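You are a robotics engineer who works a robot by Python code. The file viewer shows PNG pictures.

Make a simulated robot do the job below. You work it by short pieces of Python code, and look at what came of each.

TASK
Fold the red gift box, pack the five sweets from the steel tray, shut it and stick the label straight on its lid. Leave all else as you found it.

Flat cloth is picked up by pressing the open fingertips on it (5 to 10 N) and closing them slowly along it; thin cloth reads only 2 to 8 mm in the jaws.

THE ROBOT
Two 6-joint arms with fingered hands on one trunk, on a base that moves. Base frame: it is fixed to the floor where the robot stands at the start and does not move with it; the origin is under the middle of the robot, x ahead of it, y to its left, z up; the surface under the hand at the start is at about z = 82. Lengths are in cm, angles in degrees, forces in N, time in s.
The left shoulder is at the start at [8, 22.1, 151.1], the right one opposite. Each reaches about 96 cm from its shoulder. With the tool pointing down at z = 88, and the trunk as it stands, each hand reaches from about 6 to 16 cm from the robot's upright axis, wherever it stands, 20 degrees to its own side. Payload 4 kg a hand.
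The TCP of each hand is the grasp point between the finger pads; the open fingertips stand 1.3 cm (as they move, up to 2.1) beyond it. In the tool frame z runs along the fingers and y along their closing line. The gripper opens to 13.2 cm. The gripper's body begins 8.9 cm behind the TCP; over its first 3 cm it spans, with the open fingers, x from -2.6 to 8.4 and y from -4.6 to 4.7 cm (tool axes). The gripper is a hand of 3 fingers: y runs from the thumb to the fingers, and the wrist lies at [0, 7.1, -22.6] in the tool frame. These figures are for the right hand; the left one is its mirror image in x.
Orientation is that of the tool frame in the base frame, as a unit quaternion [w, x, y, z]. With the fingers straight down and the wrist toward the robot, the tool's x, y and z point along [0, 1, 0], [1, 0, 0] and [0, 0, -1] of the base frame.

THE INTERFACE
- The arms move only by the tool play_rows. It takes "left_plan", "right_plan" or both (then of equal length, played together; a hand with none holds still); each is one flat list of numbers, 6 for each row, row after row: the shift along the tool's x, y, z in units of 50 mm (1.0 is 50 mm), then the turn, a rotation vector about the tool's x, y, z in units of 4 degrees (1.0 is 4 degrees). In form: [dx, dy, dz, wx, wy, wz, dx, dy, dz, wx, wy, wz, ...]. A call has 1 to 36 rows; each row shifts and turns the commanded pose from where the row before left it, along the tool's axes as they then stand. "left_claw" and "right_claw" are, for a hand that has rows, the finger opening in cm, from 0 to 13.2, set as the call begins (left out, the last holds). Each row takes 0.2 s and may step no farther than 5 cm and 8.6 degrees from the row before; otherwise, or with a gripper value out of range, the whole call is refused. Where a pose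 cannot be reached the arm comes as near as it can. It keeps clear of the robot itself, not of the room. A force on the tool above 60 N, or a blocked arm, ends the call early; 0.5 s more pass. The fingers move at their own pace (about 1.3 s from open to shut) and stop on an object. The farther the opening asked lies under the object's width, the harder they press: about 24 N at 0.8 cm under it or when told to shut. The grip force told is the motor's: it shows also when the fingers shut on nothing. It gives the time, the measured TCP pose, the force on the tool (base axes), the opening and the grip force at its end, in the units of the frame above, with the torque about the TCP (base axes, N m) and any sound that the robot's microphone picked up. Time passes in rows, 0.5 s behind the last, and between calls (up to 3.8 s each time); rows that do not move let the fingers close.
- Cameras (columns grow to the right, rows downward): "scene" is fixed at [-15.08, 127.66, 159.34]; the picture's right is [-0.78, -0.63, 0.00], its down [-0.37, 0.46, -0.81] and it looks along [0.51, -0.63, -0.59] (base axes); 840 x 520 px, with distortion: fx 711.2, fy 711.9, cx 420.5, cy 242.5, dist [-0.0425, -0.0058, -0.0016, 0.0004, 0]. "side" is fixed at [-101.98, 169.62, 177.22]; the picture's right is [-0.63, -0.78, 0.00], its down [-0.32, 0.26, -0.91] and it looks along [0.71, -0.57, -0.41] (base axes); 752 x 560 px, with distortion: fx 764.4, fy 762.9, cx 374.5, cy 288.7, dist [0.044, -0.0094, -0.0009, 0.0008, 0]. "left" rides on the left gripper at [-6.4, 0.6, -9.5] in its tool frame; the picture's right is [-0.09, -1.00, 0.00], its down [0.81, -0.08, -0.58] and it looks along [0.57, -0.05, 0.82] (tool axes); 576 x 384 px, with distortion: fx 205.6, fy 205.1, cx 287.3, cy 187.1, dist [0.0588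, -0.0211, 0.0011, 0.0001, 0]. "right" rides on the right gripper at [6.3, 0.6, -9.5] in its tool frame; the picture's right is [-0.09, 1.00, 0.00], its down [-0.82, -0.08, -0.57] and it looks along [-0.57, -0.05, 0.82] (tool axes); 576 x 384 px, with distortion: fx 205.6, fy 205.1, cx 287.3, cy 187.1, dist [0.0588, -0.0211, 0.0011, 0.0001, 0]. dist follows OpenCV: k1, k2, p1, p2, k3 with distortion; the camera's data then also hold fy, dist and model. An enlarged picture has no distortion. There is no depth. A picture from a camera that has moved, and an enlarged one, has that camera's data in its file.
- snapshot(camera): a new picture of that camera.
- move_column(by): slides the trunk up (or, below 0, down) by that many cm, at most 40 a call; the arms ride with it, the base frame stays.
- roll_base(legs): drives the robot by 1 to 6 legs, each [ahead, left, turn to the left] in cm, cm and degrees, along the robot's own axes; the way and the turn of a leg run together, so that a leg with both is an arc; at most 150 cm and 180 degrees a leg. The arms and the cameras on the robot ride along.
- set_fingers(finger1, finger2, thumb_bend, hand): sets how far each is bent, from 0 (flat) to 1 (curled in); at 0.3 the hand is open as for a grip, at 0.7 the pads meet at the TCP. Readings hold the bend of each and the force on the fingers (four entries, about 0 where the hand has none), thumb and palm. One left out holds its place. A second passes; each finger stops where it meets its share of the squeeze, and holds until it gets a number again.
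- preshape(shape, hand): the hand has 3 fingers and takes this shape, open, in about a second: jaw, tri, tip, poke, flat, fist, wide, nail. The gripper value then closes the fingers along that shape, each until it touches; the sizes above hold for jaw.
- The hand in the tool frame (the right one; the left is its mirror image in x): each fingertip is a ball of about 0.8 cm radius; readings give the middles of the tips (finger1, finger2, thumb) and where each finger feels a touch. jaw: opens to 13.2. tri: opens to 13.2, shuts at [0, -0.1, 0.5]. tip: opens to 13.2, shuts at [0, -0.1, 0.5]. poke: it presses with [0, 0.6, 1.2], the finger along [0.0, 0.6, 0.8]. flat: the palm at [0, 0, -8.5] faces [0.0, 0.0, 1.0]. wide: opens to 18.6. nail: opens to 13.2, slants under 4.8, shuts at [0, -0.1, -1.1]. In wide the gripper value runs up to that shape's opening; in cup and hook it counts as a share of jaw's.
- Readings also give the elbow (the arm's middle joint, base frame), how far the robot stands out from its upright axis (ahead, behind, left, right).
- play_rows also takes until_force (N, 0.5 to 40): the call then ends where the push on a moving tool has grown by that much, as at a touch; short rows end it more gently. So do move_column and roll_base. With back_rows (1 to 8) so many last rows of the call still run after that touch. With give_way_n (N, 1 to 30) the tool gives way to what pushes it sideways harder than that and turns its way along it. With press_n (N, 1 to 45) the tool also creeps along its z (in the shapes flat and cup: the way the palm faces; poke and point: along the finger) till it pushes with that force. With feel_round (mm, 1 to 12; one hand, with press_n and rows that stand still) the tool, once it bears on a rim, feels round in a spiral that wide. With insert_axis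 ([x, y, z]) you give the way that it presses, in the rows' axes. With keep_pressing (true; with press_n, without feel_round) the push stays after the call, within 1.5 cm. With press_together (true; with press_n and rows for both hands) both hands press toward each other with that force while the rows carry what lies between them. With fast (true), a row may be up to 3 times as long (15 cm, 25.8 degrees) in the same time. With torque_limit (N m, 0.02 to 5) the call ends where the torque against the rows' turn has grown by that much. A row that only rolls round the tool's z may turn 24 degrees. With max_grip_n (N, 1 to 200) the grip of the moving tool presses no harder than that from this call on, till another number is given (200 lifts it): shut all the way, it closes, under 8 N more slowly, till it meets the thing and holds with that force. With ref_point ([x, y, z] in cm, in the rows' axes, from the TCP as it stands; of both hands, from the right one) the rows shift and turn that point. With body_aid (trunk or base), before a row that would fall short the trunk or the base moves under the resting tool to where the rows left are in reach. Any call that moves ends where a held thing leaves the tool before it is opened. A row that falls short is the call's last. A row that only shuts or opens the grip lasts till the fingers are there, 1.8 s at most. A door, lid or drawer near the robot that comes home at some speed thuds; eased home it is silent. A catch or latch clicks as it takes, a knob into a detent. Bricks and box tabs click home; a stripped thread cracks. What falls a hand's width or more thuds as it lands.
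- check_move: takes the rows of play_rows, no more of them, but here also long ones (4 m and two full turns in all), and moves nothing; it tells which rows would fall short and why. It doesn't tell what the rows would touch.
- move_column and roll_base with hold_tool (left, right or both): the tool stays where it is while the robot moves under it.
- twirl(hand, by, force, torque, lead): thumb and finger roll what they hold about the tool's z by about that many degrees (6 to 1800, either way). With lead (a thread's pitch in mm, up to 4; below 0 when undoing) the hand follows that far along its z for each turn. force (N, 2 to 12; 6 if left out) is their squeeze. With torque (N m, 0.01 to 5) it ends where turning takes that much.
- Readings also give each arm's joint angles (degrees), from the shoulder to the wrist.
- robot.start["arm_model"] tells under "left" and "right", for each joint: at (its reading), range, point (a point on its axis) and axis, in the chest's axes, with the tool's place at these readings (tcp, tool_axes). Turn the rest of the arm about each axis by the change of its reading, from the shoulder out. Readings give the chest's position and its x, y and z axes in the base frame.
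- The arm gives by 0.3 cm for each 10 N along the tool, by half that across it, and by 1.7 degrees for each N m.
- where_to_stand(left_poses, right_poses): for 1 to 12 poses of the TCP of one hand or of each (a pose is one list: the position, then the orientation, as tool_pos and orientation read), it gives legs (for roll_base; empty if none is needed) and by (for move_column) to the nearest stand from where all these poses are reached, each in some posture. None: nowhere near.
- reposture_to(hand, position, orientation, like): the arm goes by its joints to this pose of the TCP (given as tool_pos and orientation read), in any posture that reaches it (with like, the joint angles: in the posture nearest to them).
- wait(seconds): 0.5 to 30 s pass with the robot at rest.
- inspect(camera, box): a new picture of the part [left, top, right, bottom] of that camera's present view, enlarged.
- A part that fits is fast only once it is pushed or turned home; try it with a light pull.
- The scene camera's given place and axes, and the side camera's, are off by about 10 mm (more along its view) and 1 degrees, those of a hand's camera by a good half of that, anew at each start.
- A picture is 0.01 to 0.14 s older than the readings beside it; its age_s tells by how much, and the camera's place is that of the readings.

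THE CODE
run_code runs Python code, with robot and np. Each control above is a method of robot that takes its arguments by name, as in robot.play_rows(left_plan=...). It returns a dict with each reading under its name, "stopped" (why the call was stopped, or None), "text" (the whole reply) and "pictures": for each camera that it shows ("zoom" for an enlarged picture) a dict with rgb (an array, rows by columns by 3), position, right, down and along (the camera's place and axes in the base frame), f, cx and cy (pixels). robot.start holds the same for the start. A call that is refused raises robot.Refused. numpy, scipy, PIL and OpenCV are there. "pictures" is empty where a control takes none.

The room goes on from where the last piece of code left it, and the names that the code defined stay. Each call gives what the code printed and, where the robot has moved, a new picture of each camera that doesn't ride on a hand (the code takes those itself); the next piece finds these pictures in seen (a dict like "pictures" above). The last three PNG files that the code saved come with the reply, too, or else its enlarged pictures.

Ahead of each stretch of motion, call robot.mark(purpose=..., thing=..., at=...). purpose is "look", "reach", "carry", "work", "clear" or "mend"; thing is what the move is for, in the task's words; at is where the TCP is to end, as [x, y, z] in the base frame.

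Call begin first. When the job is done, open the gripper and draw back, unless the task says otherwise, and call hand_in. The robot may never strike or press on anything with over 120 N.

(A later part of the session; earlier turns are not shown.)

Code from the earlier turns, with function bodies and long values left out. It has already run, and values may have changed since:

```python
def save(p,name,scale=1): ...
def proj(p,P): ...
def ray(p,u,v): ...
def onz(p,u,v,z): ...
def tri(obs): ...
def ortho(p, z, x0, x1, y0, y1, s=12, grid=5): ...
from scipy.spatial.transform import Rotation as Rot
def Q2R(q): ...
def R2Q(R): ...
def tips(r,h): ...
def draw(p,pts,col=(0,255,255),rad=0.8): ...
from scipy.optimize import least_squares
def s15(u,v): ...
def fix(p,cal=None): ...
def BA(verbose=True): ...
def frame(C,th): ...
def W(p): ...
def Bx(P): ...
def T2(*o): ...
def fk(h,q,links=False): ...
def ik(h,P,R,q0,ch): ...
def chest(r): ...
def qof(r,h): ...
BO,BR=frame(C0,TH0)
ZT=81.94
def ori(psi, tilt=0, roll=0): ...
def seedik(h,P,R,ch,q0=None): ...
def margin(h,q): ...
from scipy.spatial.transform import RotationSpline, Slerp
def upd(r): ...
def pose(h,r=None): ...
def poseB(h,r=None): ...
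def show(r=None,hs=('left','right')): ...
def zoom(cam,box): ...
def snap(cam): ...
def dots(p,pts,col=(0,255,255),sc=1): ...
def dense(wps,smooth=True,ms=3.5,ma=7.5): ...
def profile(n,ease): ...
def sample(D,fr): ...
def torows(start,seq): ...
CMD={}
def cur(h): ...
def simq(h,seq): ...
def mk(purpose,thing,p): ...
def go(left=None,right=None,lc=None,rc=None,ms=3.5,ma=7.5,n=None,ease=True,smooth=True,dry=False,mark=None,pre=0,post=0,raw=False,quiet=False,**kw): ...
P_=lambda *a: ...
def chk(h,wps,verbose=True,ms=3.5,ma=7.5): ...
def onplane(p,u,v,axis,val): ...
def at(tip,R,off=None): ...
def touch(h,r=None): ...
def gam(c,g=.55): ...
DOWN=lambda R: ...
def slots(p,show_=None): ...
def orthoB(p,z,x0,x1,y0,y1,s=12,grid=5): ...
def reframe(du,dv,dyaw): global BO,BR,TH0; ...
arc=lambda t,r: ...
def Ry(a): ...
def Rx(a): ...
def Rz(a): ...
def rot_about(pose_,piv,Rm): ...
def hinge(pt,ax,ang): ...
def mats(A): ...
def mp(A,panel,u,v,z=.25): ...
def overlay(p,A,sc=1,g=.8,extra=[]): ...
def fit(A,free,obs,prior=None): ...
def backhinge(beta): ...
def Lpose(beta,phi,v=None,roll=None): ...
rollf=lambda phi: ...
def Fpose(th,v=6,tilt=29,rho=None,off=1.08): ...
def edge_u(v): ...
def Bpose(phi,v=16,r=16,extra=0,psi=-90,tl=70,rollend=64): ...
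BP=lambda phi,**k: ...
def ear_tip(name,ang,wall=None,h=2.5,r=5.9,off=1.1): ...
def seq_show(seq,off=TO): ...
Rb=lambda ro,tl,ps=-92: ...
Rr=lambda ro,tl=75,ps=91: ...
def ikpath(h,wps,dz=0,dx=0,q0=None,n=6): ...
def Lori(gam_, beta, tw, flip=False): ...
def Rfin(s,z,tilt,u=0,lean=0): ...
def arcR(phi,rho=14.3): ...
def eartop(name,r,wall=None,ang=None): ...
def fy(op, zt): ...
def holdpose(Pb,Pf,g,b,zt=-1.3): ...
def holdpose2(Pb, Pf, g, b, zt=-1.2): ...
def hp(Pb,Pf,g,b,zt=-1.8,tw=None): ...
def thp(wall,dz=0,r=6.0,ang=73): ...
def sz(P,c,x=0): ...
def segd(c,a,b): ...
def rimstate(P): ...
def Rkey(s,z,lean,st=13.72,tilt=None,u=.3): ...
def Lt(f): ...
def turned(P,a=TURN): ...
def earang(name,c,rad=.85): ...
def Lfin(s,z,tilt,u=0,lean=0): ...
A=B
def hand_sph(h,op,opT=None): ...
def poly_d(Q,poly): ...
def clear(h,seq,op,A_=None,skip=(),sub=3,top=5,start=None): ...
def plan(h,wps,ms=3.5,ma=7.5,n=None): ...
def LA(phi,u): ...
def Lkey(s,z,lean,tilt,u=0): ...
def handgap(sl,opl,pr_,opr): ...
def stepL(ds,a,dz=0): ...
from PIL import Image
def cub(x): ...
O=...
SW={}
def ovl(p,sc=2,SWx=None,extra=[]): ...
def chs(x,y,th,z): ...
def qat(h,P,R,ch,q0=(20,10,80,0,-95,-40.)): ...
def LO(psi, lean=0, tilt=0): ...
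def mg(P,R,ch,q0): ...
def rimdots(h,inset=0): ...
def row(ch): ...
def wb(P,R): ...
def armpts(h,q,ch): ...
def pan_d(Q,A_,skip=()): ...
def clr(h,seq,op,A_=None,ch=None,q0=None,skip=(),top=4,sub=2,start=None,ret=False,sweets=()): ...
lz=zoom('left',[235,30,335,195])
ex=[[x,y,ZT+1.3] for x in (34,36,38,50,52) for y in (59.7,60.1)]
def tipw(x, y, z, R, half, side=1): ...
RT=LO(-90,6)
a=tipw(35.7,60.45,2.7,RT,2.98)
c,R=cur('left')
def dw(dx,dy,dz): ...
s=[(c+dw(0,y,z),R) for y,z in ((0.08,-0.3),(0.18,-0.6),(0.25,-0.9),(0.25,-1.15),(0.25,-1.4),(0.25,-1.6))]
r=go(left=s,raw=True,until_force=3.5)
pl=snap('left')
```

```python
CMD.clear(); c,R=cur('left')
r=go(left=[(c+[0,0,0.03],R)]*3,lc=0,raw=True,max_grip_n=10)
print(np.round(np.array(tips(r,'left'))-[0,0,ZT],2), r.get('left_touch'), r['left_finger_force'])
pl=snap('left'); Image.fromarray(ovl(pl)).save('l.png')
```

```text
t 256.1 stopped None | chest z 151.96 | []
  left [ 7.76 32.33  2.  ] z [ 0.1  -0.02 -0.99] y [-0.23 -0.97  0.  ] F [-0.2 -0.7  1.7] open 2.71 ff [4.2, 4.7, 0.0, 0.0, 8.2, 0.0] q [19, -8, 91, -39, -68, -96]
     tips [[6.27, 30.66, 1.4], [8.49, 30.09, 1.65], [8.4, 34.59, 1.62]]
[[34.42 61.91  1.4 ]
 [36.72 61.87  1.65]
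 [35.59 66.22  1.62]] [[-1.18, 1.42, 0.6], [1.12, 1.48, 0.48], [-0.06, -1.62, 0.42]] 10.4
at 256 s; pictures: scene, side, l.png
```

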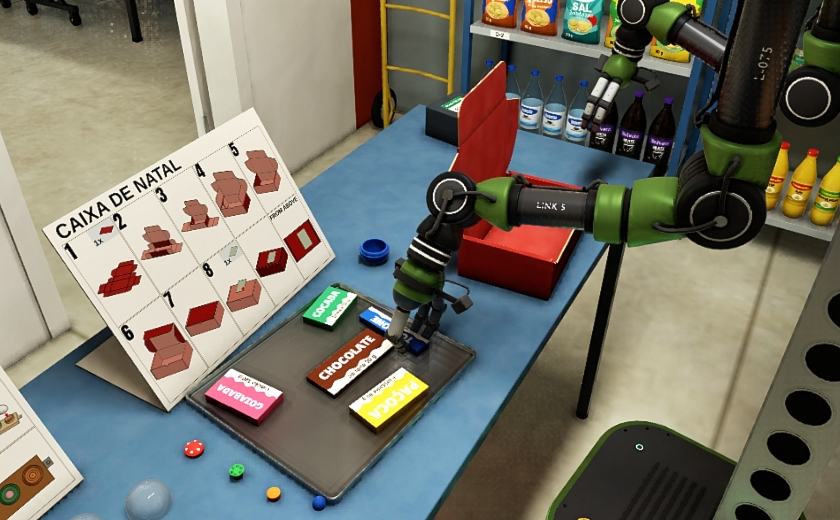

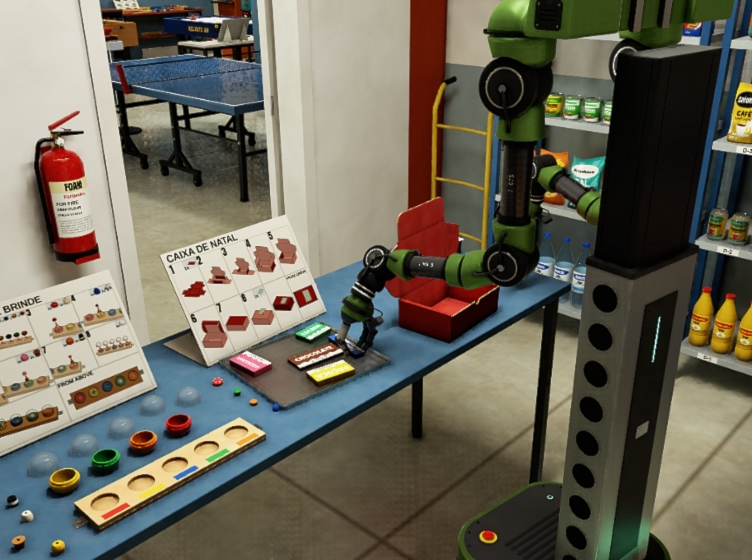

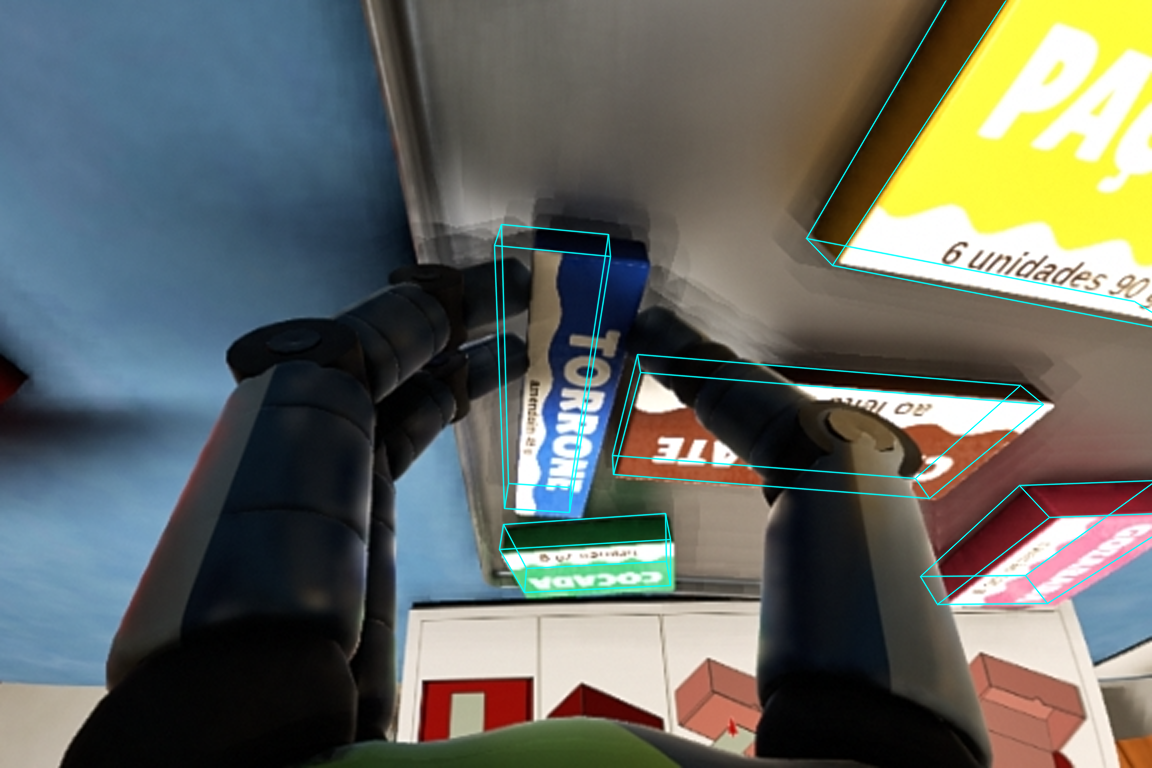

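```python
ZF=ZT+0.39
def heldpts(x,h='left'):
    P=cub(x); Pw,Rw=pose(h); L=(P-Pw)@Rw
    E=[(0,1),(1,2),(2,3),(3,0),(4,5),(5,6),(6,7),(7,4)]
    return np.array([L[i]+(L[j]-L[i])*t for i,j in E for t in (0,.25,.5,.75)])
def clrH(seq,HP,start,A_=None,top=4,skip=()):
    best={}; prev=start; n=0
    for p,R in seq:
        sl_=Slerp([0,1],Rot.from_matrix([prev[1],R]))
        for t in (1/3,2/3,1):
            Q=prev[0]*(1-t)+np.array(p)*t+HP@sl_(t).as_matrix().T; n+=1
            for k,d in pan_d(Q,A_ or A,skip).items():
                if k not in best or d.min()<best[k][0]: best[k]=(round(float(d.min()),1),round(n/3,1))
        prev=(np.array(p,float),R)
    print('held',sorted(best.items(),key=lambda a:a[1][0])[:top])
x=SW['torrone'].copy(); x[0]=39.75; x[1]=63.8; x[2]=-2.5
HP=heldpts(x); c,R=cur('left')
wl=[(c+[-0.5,0,3],R),(P_(2.5,29,9),LO(-103,12)),(P_(-3.6,20,13.2),LO(-103,18)),(P_(-4,7,12.8),LO(-100,20)),(P_(-3.4,-2,8.5),LO(-92,15)),(P_(-3.2,-3.5,4.5),LO(-88,9)),(P_(-3.2,-3.6,2.7),LO(-87.5,7))]
s=plan('left',wl,ms=3.3); clr('left',s,2.9,start=(c,R),top=6); clrH(s,HP,(c,R),top=6)
print(handgap(s,2.9,cur('right'),0))
print([np.round(p,1).tolist() for p,_ in s])
print(np.round(s[-1][0]+HP[[0,4,8,12,16,20,24,28]]@s[-1][1].T,2))
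```

```text
left 18 marg -8 err 0.01 q [-46, -31, 77, -44, -118, -99] [19, 6, 125, -27, -70, -33] [('base', (1.0, 'ftip', 17.5)), ('table', (1.3, 'ftip', 17.5)), ('inR', (1.8, 'fprox', 17.5)), ('feR', (2.3, 'fprox', 17.0)), ('front', (2.4, 'fprox', 16.0)), ('outR', (2.4, 'fprox', 17.0))]
held [('base', (0.8, 18.0)), ('back', (0.8, 18.0)), ('lid', (1.3, 15.0)), ('dustL', (1.8, 7.7)), ('inL', (2.5, 10.3)), ('outL', (2.6, 10.7))]
[(41.8, 'wrist', 'fmid'), (41.6, 'wrist', 'fprox'), (40.1, 'wrist', 'fprox'), (38.5, 'wrist', 'fprox'), (36.9, 'wrist', 'fprox'), (35.2, 'wrist', 'fprox'), (33.3, 'wrist', 'fprox'), (30.6, 'wrist', 'fprox'), (27.6, 'wrist', 'fprox'), (24.7, 'wrist', 'fprox'), (21.8, 'wrist', 'fprox'), (18.8, 'wrist', 'fprox'), (15.4, 'wrist', 'fprox'), (11.9, 'wrist', 'fprox'), (8.4, 'wrist', 'fprox'), (5.6, 'wrist', 'fprox'), (4.6, 'wrist', 'fprox'), (4.4, 'wrist', 'fprox')]
[[7.7, 32.3, 3.7], [6.5, 31.9, 6.4], [4.2, 30.4, 8.0], [2.1, 28.6, 9.3], [0.1, 26.6, 10.7], [-1.7, 24.4, 12.0], [-3.2, 21.8, 13.0], [-3.7, 18.7, 13.2], [-3.8, 15.6, 13.1], [-3.9, 12.5, 13.1], [-4.0, 9.3, 12.9], [-4.0, 6.2, 12.7], [-3.9, 3.2, 11.9], [-3.6, 0.4, 10.5], [-3.4, -2.0, 8.5], [-3.2, -3.3, 5.7], [-3.2, -3.6, 3.6], [-3.2, -3.6, 2.7]]
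[[ 7.28 -4.97  2.55]
 [-5.16 -4.95  2.37]
 [-5.15 -2.03  2.37]
 [ 7.29 -2.06  2.55]
 [ 7.3  -4.97  1.24]
 [-5.14 -4.95  1.06]
 [-5.14 -2.03  1.06]
 [ 7.31 -2.06  1.24]]
at 256 s; pictures: none, as the robot has not moved
```

```python
def cm(h,s):
    t=robot.check_move(**{h+'_plan':torows(cur(h),s)})['text']; print('check:',t[:420].replace('\n',' | '))
wl=[(c+[-0.5,0,3],R),(P_(2.5,29,9),LO(-103,7)),(P_(-3.4,20,12.2),LO(-103,9)),(P_(-3.4,7,12.2),LO(-105,16)),(P_(-3.3,-2,7.5),LO(-97,17)),(P_(-3.3,-3.5,4.3),LO(-90,11)),(P_(-3.3,-3.6,2.7),LO(-87.5,7))]
s=plan('left',wl,ms=3.3); m,e,b,qs=clr('left',s,2.9,start=(c,R),top=6,ret=True); print(m,e,b); print(qs[1::2].round().astype(int).tolist()); clrH(s,HP,(c,R),top=6); cm('left',s)
```

```text
-2.391364023099584 0.009512117742431143 [('base', (1.0, 'ftip', 17.5)), ('table', (1.3, 'ftip', 17.5)), ('inR', (1.8, 'fprox', 17.5)), ('front', (1.9, 'fprox', 15.5)), ('inL', (2.2, 'ftip', 9.0)), ('outL', (2.3, 'ftip', 8.5))]
[[19, -8, 94, -38, -71, -98], [18, -11, 101, -37, -74, -100], [16, -15, 107, -38, -77, -99], [12, -18, 112, -38, -80, -96], [7, -22, 116, -39, -84, -93], [0, -24, 119, -40, -88, -88], [-7, -25, 121, -41, -93, -82], [-15, -24, 121, -41, -98, -76], [-22, -23, 120, -42, -101, -70], [-29, -21, 118, -42, -104, -65], [-34, -18, 116, -42, -107, -60], [-39, -15, 113, -42, -110, -56], [-43, -11, 107, -41, -112, -51], [-45, -7, 101, -40, -113, -45], [-47, -3, 94, -37, -113, -38], [-45, 2, 85, -32, -114, -34], [-44, 4, 80, -28, -114, -33], [-43, 6, 77, -27, -114, -33]]
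held [('base', (0.8, 18.0)), ('back', (0.9, 18.0)), ('lid', (1.2, 14.7)), ('dustL', (1.5, 8.3)), ('outL', (1.9, 9.7)), ('inL', (1.9, 10.7))]
check: every row is in reach | left fingertips at the last pose, as now bent (base frame): [[32.3, 24.1, 83.8], [34.6, 24.8, 84.1], [32.3, 28.6, 84.0]]
at 256 s; pictures: scene, side
```

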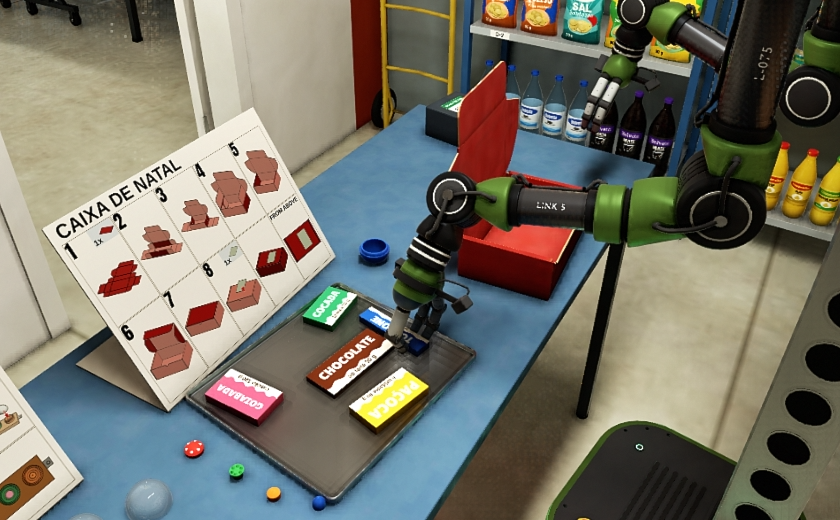

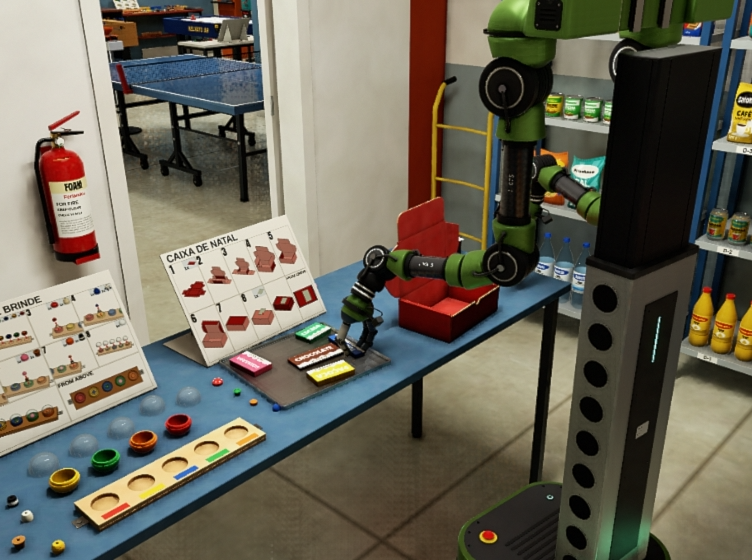

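```python
wl=[(c+[-0.5,0,3],R),(P_(2.0,29,9.3),LO(-103,7)),(P_(-3.9,20.5,12.7),LO(-103,8)),(P_(-3.6,7,12.7),LO(-105,17)),(P_(-3.3,-1.8,7.8),LO(-97,18)),(P_(-3.3,-3.4,4.3),LO(-90,12)),(P_(-3.3,-3.5,2.7),LO(-87.5,7.5))]
s=plan('left',wl,ms=3.2); clr('left',s,2.9,start=(c,R),top=5); clrH(s,HP,(c,R),top=6)
t=robot.check_move(left_plan=torows(cur('left'),s))['text']; print(t[:200])
if t.startswith('every row'):
    r=go(left=s,raw=True,mark=('carry','sweet: Torrone','left'))
    pl=snap('left'); Image.fromarray(np.asarray(overlay(pl,A,2))).save('l.png')
    p1=zoom('scene',[420,150,680,330]); save(p1,'z1.png')
```

```text
left 18 marg -3 err 0.01 q [-47, -26, 78, -43, -114, -100] [19, 5, 123, -27, -70, -32] [('base', (1.0, 'ftip', 17.5)), ('table', (1.2, 'ftip', 17.5)), ('front', (1.9, 'fprox', 15.5)), ('inR', (1.9, 'fprox', 17.5)), ('feR', (2.4, 'fprox', 17.0))]
held [('base', (0.8, 18.0)), ('back', (0.9, 18.0)), ('lid', (1.2, 15.0)), ('dustL', (2.0, 9.7)), ('outL', (2.4, 9.7)), ('inL', (2.4, 11.0))]
every row is in reach
left fingertips at the last pose, as now bent (base frame): [[32.3, 24.2, 83.8], [34.6, 24.9, 84.1], [32.3, 28.7, 84.0]]
t 260.2 stopped None | chest z 152.03 | []
  left [-3.37 -3.32  2.66] z [ 0.13  0.01 -0.99] y [ 0.04 -1.   -0.  ] F [-1.   0.2 -0.4] open 2.74 ff [4.4, 5.4, 0.1, 0.0, 10.0, 0.1] q [-43, 5, 78, -27, -114, -32]
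     tips [[-4.35, -5.32, 2.03], [-2.06, -5.28, 2.33], [-3.42, -1.16, 2.36]]
at 260 s; pictures: scene, side, l.png, z1.png
```

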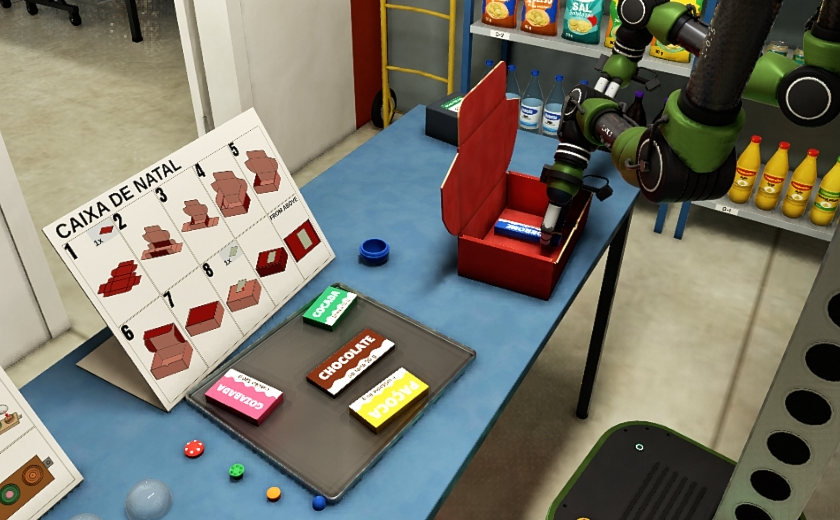

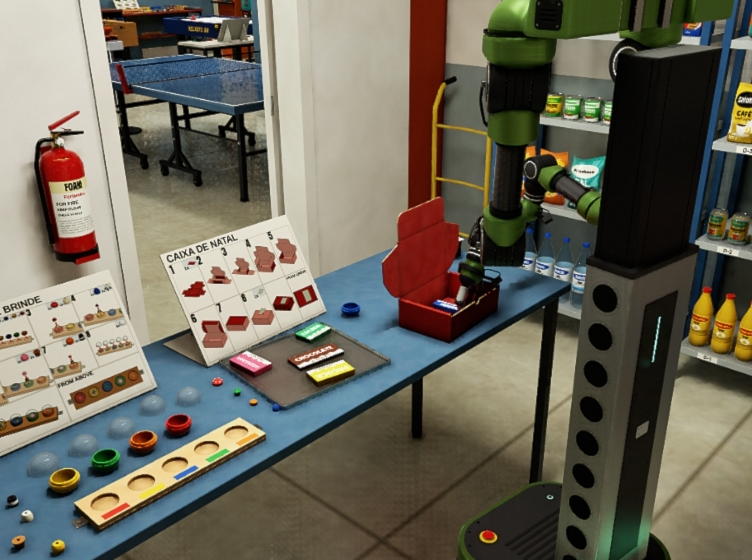

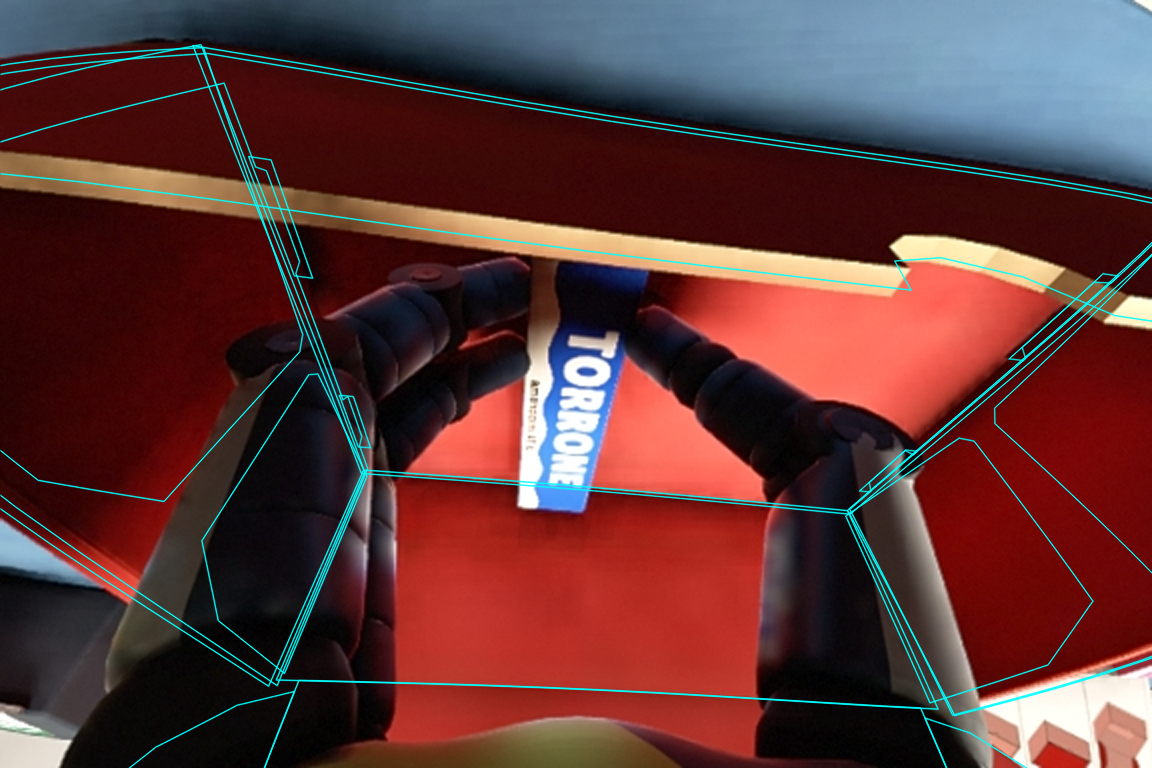

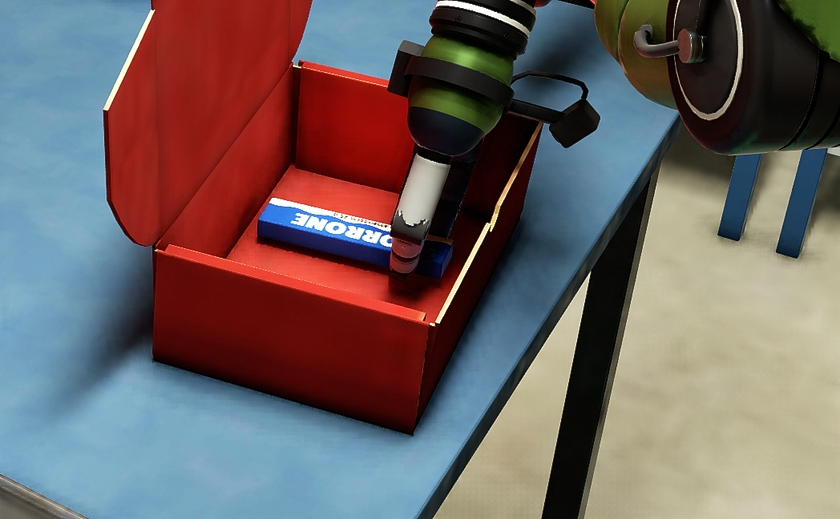

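```python
c,R=cur('left')
r=go(left=[(c+[0,0,-z],R) for z in (0.35,0.65,0.9,1.1)],raw=True,until_force=2.5)
for k,ob in O.items():
    f_=lambda x: np.concatenate([np.array(proj(fix(p),cub(x)[i])).ravel()-np.array([(px+.5)/2-.5,(py+.5)/2-.5]) for p,i,px,py in ob])
    SW[k]=least_squares(f_,SW[k]).x; print(k,np.round(SW[k],2))
Image.fromarray(ovl(lz,2)).save('lz.png')
CMD.clear(); c,R=cur('left')
x=SW['goia']; RG=LO(x[2]-90,5); ax=Rz(x[2])
thumb=np.array([x[0],x[1],0])+ax@np.array([-0.5,x[4]/2+0.9,0])
a=tipw(thumb[0],thumb[1],2.9,RG,4.25,-1); print(thumb,a[0])
wl=[(c+[0,0,2.5],LO(-90,12)),(P_(-2,-1.5,8),LO(-98,18)),(P_(-1.5,6,12),LO(-105,17)),(P_(0,20,12.2),LO(-103,9)),(P_(10,36,10.5),LO(-98,6)),(a[0]+[-1.2,-1.5,3.5],a[1]),a]
s=plan('left',wl,ms=4.0); clr('left',s,6.8,start=(c,R),top=6,sweets=['goia','choc','pacoca'],skip=('base',)); cm('left',s)
```

```text
t 261.5 stopped stopped in row 4 (left hand): the force on the tool changed by as much as was asked; the commanded pose now lies on the row's line, as far along as the tool got | chest z 152.02 | []
  left [-3.42 -3.64  1.93] z [ 0.13  0.01 -0.99] y [ 0.04 -1.   -0.  ] F [0.  0.5 0.4] open 2.83 ff [4.5, 5.6, 0.0, 0.0, 10.0, 0.0] q [-44, 5, 77, -27, -113, -32]
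     tips [[-4.5, -5.63, 1.38], [-2.11, -5.6, 1.6], [-3.42, -1.3, 1.66]]
cocada [51.1  66.04 13.89  5.42  8.47  1.34]
torrone [39.49 63.03  0.08 12.41  2.91  1.31]
choc [ 4.023e+01  7.282e+01 -6.000e-02  5.710e+00  1.346e+01  9.500e-01]
pacoca [30.7  75.29 -5.37  5.41 10.43  1.58]
goia [47.14 87.79  9.69  9.4   5.72  1.55]
[46.01785604 91.41695089  0.        ] [24.08729658 52.43242897  3.31840177]
left 21 marg 1 err 0.0 q [-46, -20, 35, -43, -114, -108] [38, 34, 118, -28, -53, -32] [('goia', (0.4, 'ttip', 20.5)), ('inR', (0.9, 'fprox', 0.0)), ('table', (1.3, 'ftip', 0.0)), ('feR', (1.4, 'fprox', 0.0)), ('outR', (1.5, 'fprox', 0.0)), ('front', (1.9, 'fprox', 0.5))]
check: every row is in reach | left fingertips at the last pose, as now bent (base frame): [[45.7, 85.3, 84.8], [48.1, 85.7, 85.0], [46.1, 89.7, 85.1]]
at 262 s; pictures: scene, side, lz.png
```

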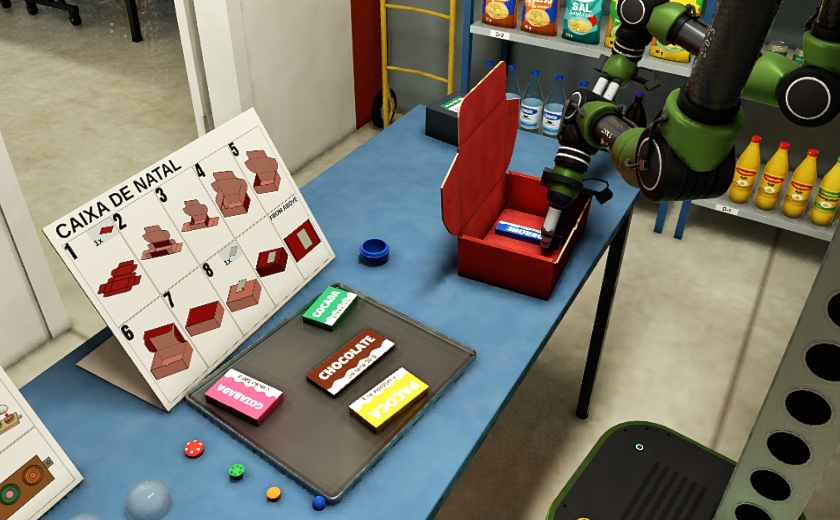

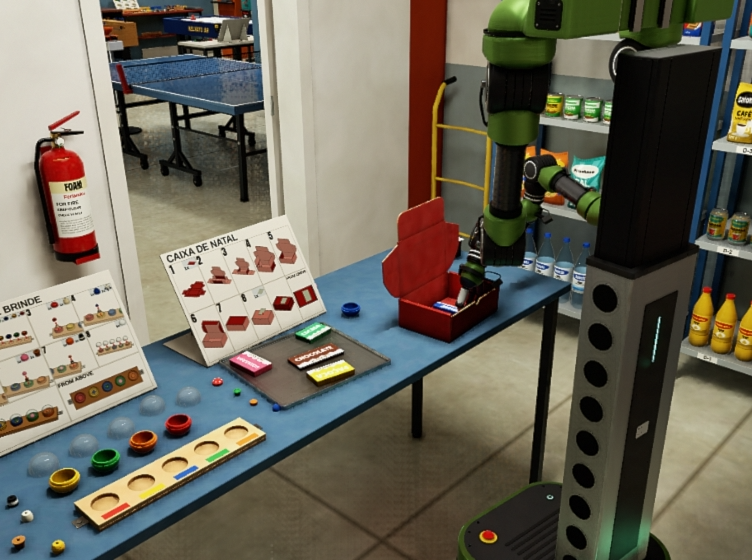

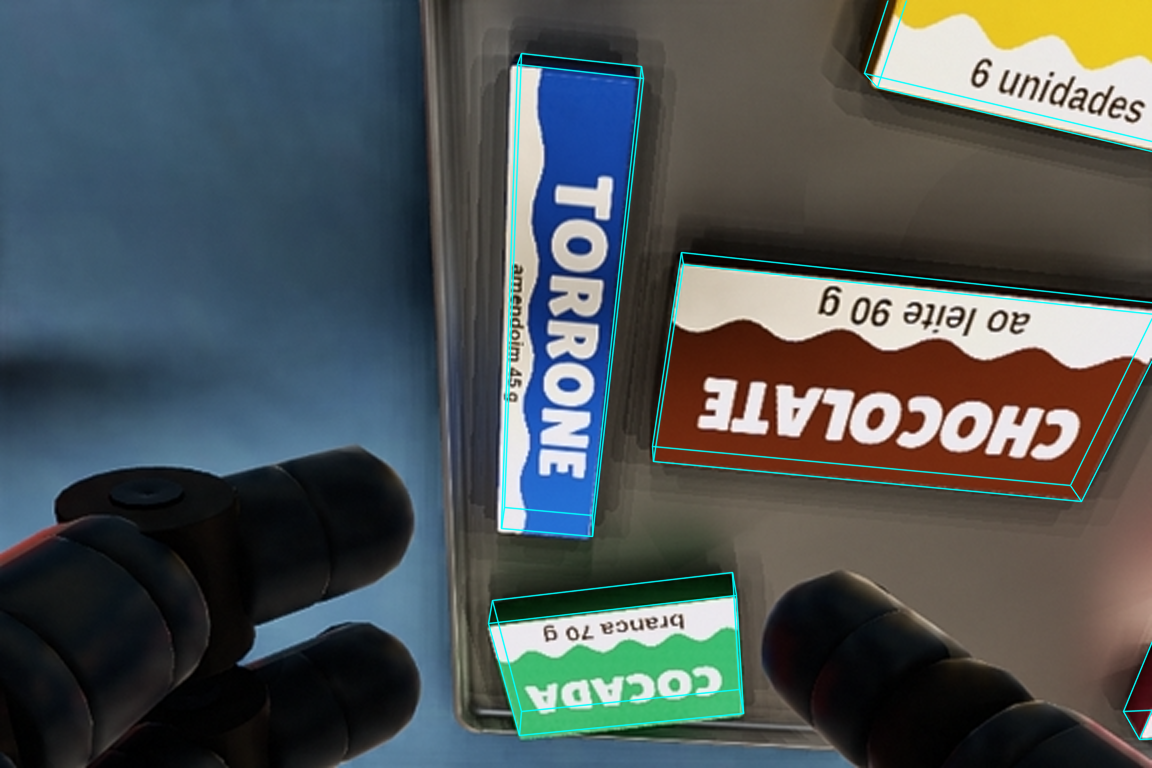

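```python
r=go(left=[(c,R)]*2+s,lc=6.8,raw=True,mark=('reach','sweet: Goiabada','left'))
print(np.round(np.array(tips(r,'left'))-[0,0,ZT],2))
pl=snap('left'); Image.fromarray(ovl(pl,2,extra=[[x,y,ZT+1.4] for x in (44,46,48) for y in (92.7,93.1)])).save('l.png')
p1=zoom('scene',[420,150,680,330]); Image.fromarray(np.asarray(overlay(p1,A,1.4))).save('o1.png')
```

```text
t 268.4 stopped None | chest z 151.93 | []
  left [23.93 52.7   3.25] z [ 0.09 -0.01 -1.  ] y [-0.06 -1.   -0.  ] F [-0.6  0.4 -0.4] open 6.76 ff [0.1, 0.0, 0.1, 0.0, 0.0, 0.1] q [38, 31, 41, -41, -54, -97]
     tips [[22.51, 48.55, 2.59], [24.85, 48.48, 2.9], [24.27, 56.93, 2.91]]
[[46.07 83.08  2.59]
 [48.35 83.55  2.9 ]
 [45.83 91.64  2.91]]
at 268 s; pictures: scene, side, l.png, o1.png
```

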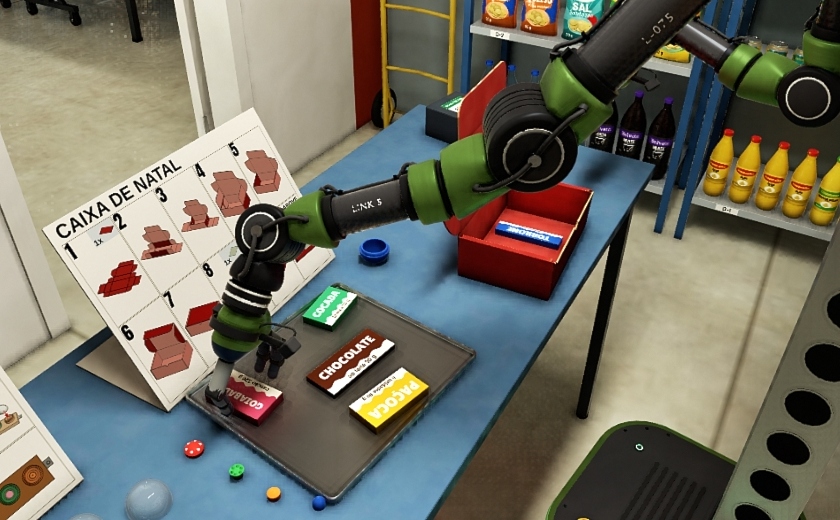

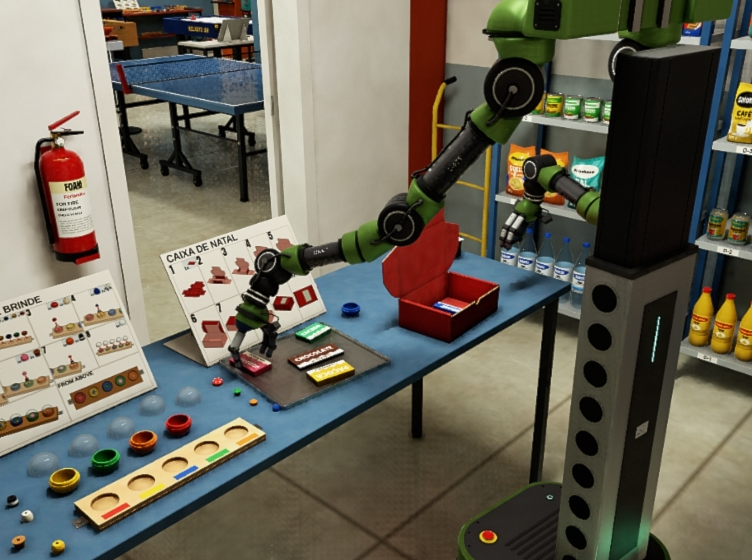

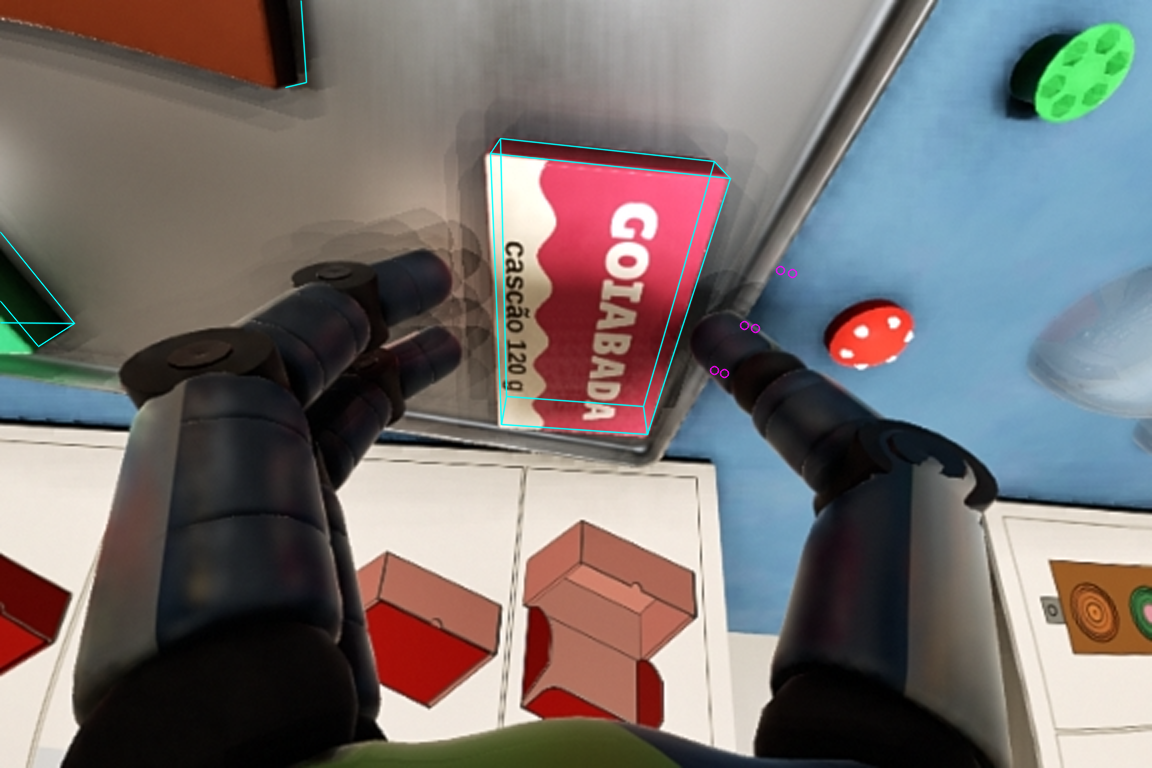

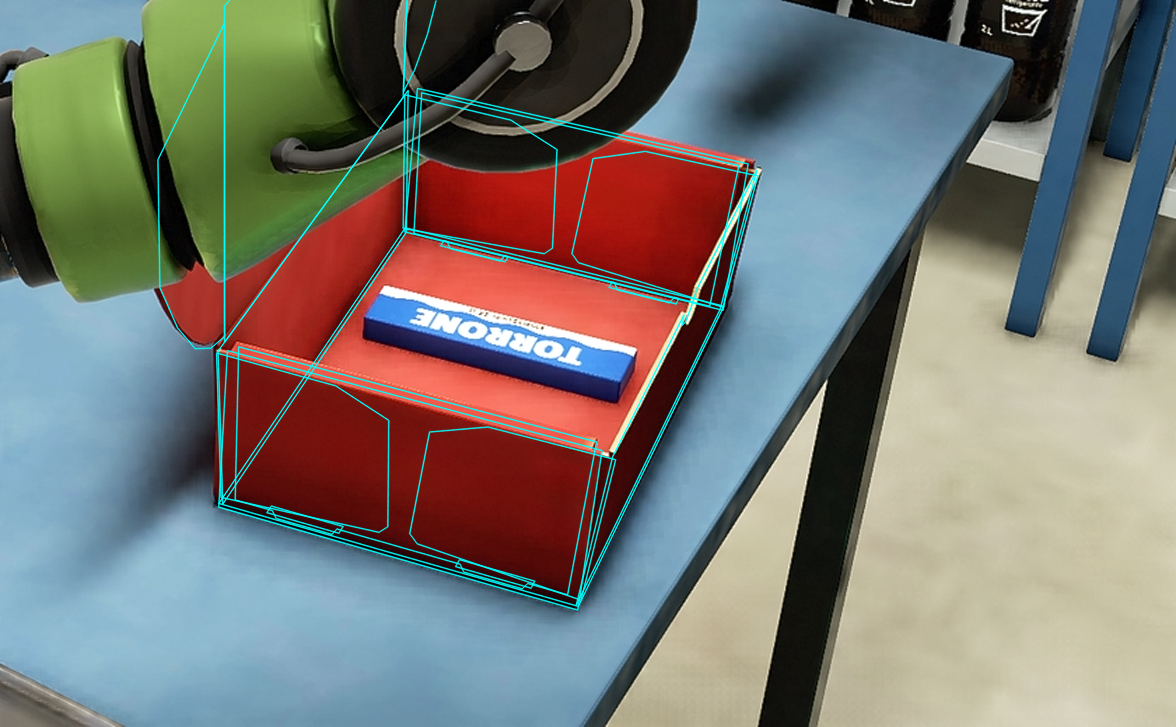

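```python
c,R=cur('left')
s=[(c+dw(0.1,y,z),R) for y,z in ((-0.25,-0.25),(-0.45,-0.6),(-0.45,-0.9),(-0.45,-1.15),(-0.45,-1.35))]
r=go(left=s,raw=True,until_force=3)
T=np.array(tips(r,'left'))-[0,0,ZT]; print(np.round(T,2), r.get('left_touch'))
if T[:,2].min()<1.65:
    CMD.clear(); c,R=cur('left')
    r=go(left=[(c,R)]*3,lc=0,raw=True,max_grip_n=10)
    print(np.round(np.array(tips(r,'left'))-[0,0,ZT],2), r.get('left_touch'), r['left_finger_force'])
pl=snap('left'); Image.fromarray(ovl(pl)).save('l.png')
```

```text
t 270.3 stopped None | chest z 151.93 | []
  left [23.96 52.11  2.13] z [ 0.09 -0.01 -1.  ] y [-0.06 -1.    0.  ] F [-0.3  0.8  0.4] open 6.83 ff [0.0, 0.0, 0.0, 0.1, 0.4, 0.0] q [38, 33, 36, -43, -52, -94]
     tips [[22.56, 47.96, 1.48], [24.89, 47.89, 1.79], [24.3, 56.42, 1.64]]
[[46.25 82.52  1.48]
 [48.53 82.99  1.79]
 [45.97 91.15  1.64]] [None, None, [0.05, -3.47, 0.5]]
t 272.2 stopped None | chest z 151.93 | []
  left [23.96 52.11  2.1 ] z [ 0.09 -0.01 -1.  ] y [-0.06 -1.    0.  ] F [-0.2 -0.6 -0.1] open 5.3 ff [5.1, 5.0, 0.1, 0.0, 9.5, 0.0] q [38, 33, 36, -43, -52, -94]
     tips [[22.61, 49.23, 1.47], [25.01, 49.08, 1.71], [24.32, 56.35, 1.68]]
[[46.01 83.76  1.47]
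 [48.37 84.17  1.71]
 [46.02 91.08  1.68]] [[-1.2, 2.39, 0.58], [1.09, 2.35, 0.51], [-0.03, -3.48, 0.38]] 10.3
at 272 s; pictures: scene, side, l.png
```

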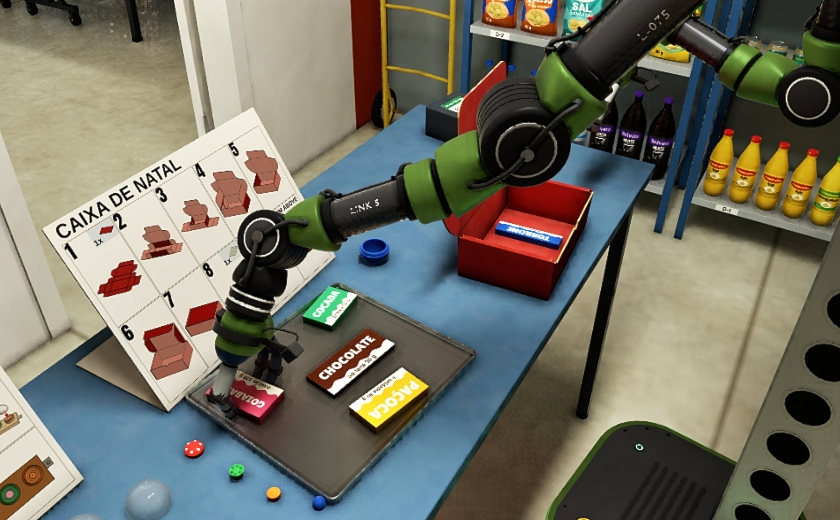

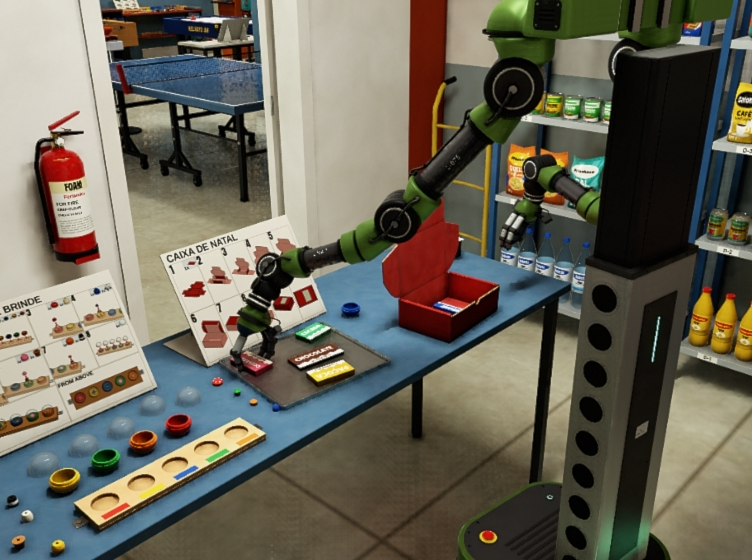

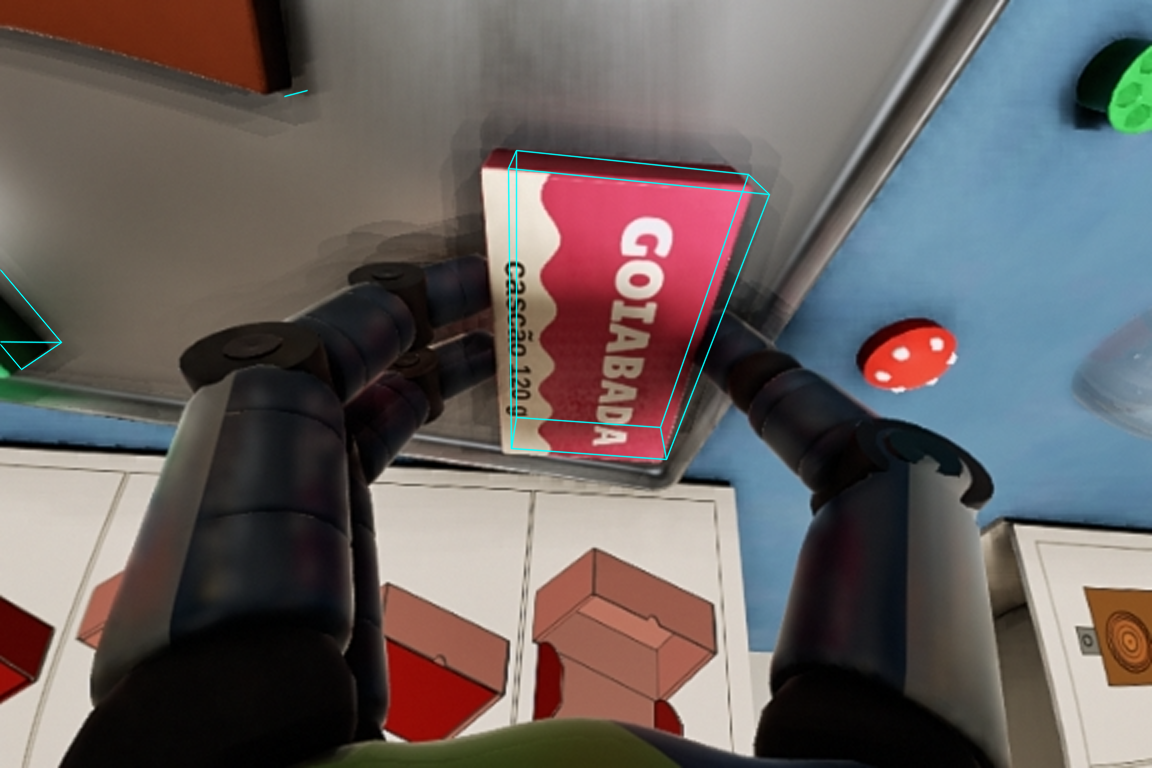

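```python
x=SW['goia'].copy(); x[1]-=0.45; HP=heldpts(x); c,R=cur('left')
end=(P_(1.0,3.15,2.6),LO(-90,6))
wl=[(c+[-0.4,-0.3,3],R),(P_(12,38,9.8),LO(-98,6)),(P_(0.3,21,12.7),LO(-103,8)),(P_(-0.3,10,12.7),LO(-103,13)),(P_(0.5,3.8,9.5),LO(-96,14)),(P_(0.9,3.2,5),LO(-91,9)),end]
s=plan('left',wl,ms=3.4); clr('left',s,5.8,start=(c,R),top=6); clrH(s,HP,(c,R),top=6)
print(np.round(s[-1][0]+HP[[16,20,24,28]]@s[-1][1].T,2))
t=robot.check_move(left_plan=torows(cur('left'),s))['text']; print(t[:200])
```

```text
left 22 marg 3 err 0.01 q [-35, -20, 38, -42, -111, -107] [37, 32, 119, -32, -54, -46] [('base', (0.9, 'ftip', 21.5)), ('table', (1.2, 'ftip', 21.5)), ('inL', (1.8, 'tprox', 20.5)), ('beL', (2.2, 'tprox', 21.5)), ('feL', (2.5, 'tprox', 21.5)), ('outL', (2.5, 'tprox', 21.5))]
held [('base', (0.6, 22.0)), ('inL', (1.5, 17.3)), ('outL', (1.6, 17.3)), ('back', (1.8, 22.0)), ('feL', (2.1, 17.3)), ('lid', (2.3, 19.0))]
[[ 6.28  0.65  0.96]
 [-3.12  0.68  0.83]
 [-3.1   6.4   0.84]
 [ 6.3   6.37  0.97]]
every row is in reach
left fingertips at the last pose, as now bent (base frame): [[35.1, 30.9, 83.8], [37.4, 31.5, 84.0], [34.6, 38.1, 84.0]]
at 272 s; pictures: scene, side
```

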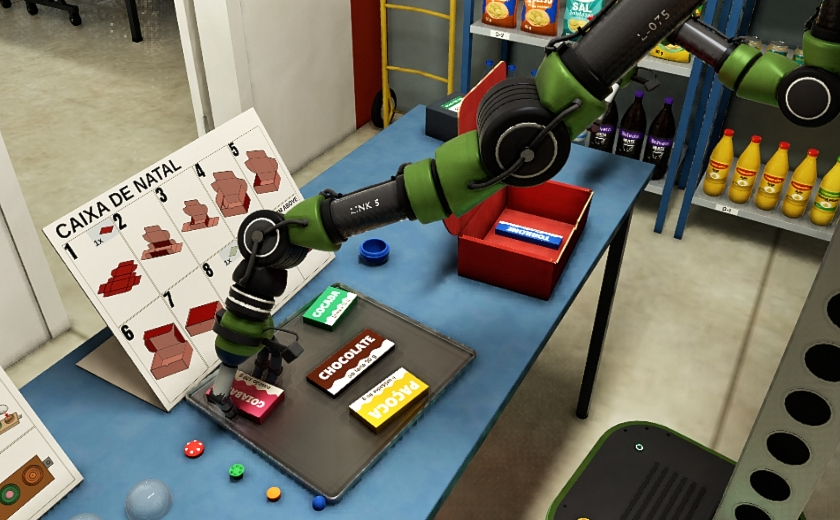

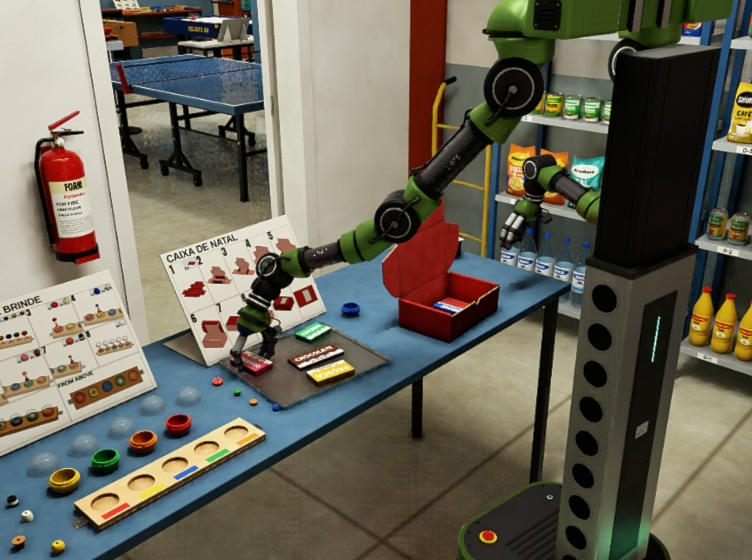

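```python
wl=[(c+[-0.4,-0.3,3],R),(P_(12,38,9.8),LO(-98,6)),(P_(0.3,21,12.9),LO(-103,8)),(P_(-0.3,9,13.1),LO(-103,14)),(P_(0.5,3.5,10),LO(-97,15)),(P_(0.9,3.2,5),LO(-91,9)),end]
s=plan('left',wl,ms=3.4); clr('left',s,5.8,start=(c,R),top=4); clrH(s,HP,(c,R),top=4)
r=go(left=s,raw=True,mark=('carry','sweet: Goiabada','left'))
if not r['stopped'] and r['left_opening']>4.5:
    c,R=cur('left')
    r=go(left=[(c+[0,0,-z],R) for z in (0.3,0.55,0.75,0.95)],raw=True,until_force=2.5)
pl=snap('left'); Image.fromarray(np.asarray(overlay(pl,A,2))).save('l.png')
p1=zoom('scene',[420,150,680,330]); save(p1,'z1.png')
```

```text
left 22 marg 3 err 0.01 q [-35, -20, 38, -43, -111, -107] [37, 32, 119, -32, -54, -46] [('base', (0.9, 'ftip', 21.5)), ('table', (1.2, 'ftip', 21.5)), ('inL', (1.8, 'tprox', 20.5)), ('beL', (2.2, 'tprox', 21.5))]
held [('base', (0.6, 22.0)), ('back', (1.8, 22.0)), ('inL', (1.9, 17.3)), ('lid', (2.3, 19.0))]
t 277.9 stopped None | chest z 152.05 | []
  left [1.04 3.26 2.49] z [ 0.1   0.   -0.99] y [ 0. -1. -0.] F [ 0.3  0.5 -1.3] open 5.28 ff [4.8, 4.8, 0.0, 0.1, 9.7, 0.0] q [-32, 1, 83, -32, -108, -46]
     tips [[-0.12, 0.3, 1.83], [2.32, 0.52, 2.08], [1.14, 7.51, 2.09]]
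t 279.3 stopped stopped in row 4 (left hand): the force on the tool changed by as much as was asked; the commanded pose now lies on the row's line, as far along as the tool got | chest z 152.04 | []
  left [1.04 3.31 1.96] z [ 0.1   0.   -0.99] y [ 0. -1.  0.] F [-0.1  0.2 -1.1] open 5.29 ff [5.0, 5.3, 0.0, 0.0, 10.1, 0.0] q [-32, 1, 82, -32, -107, -46]
     tips [[-0.09, 0.49, 1.32], [2.32, 0.57, 1.56], [1.14, 7.56, 1.55]]
at 279 s; pictures: scene, side, l.png, z1.png
```

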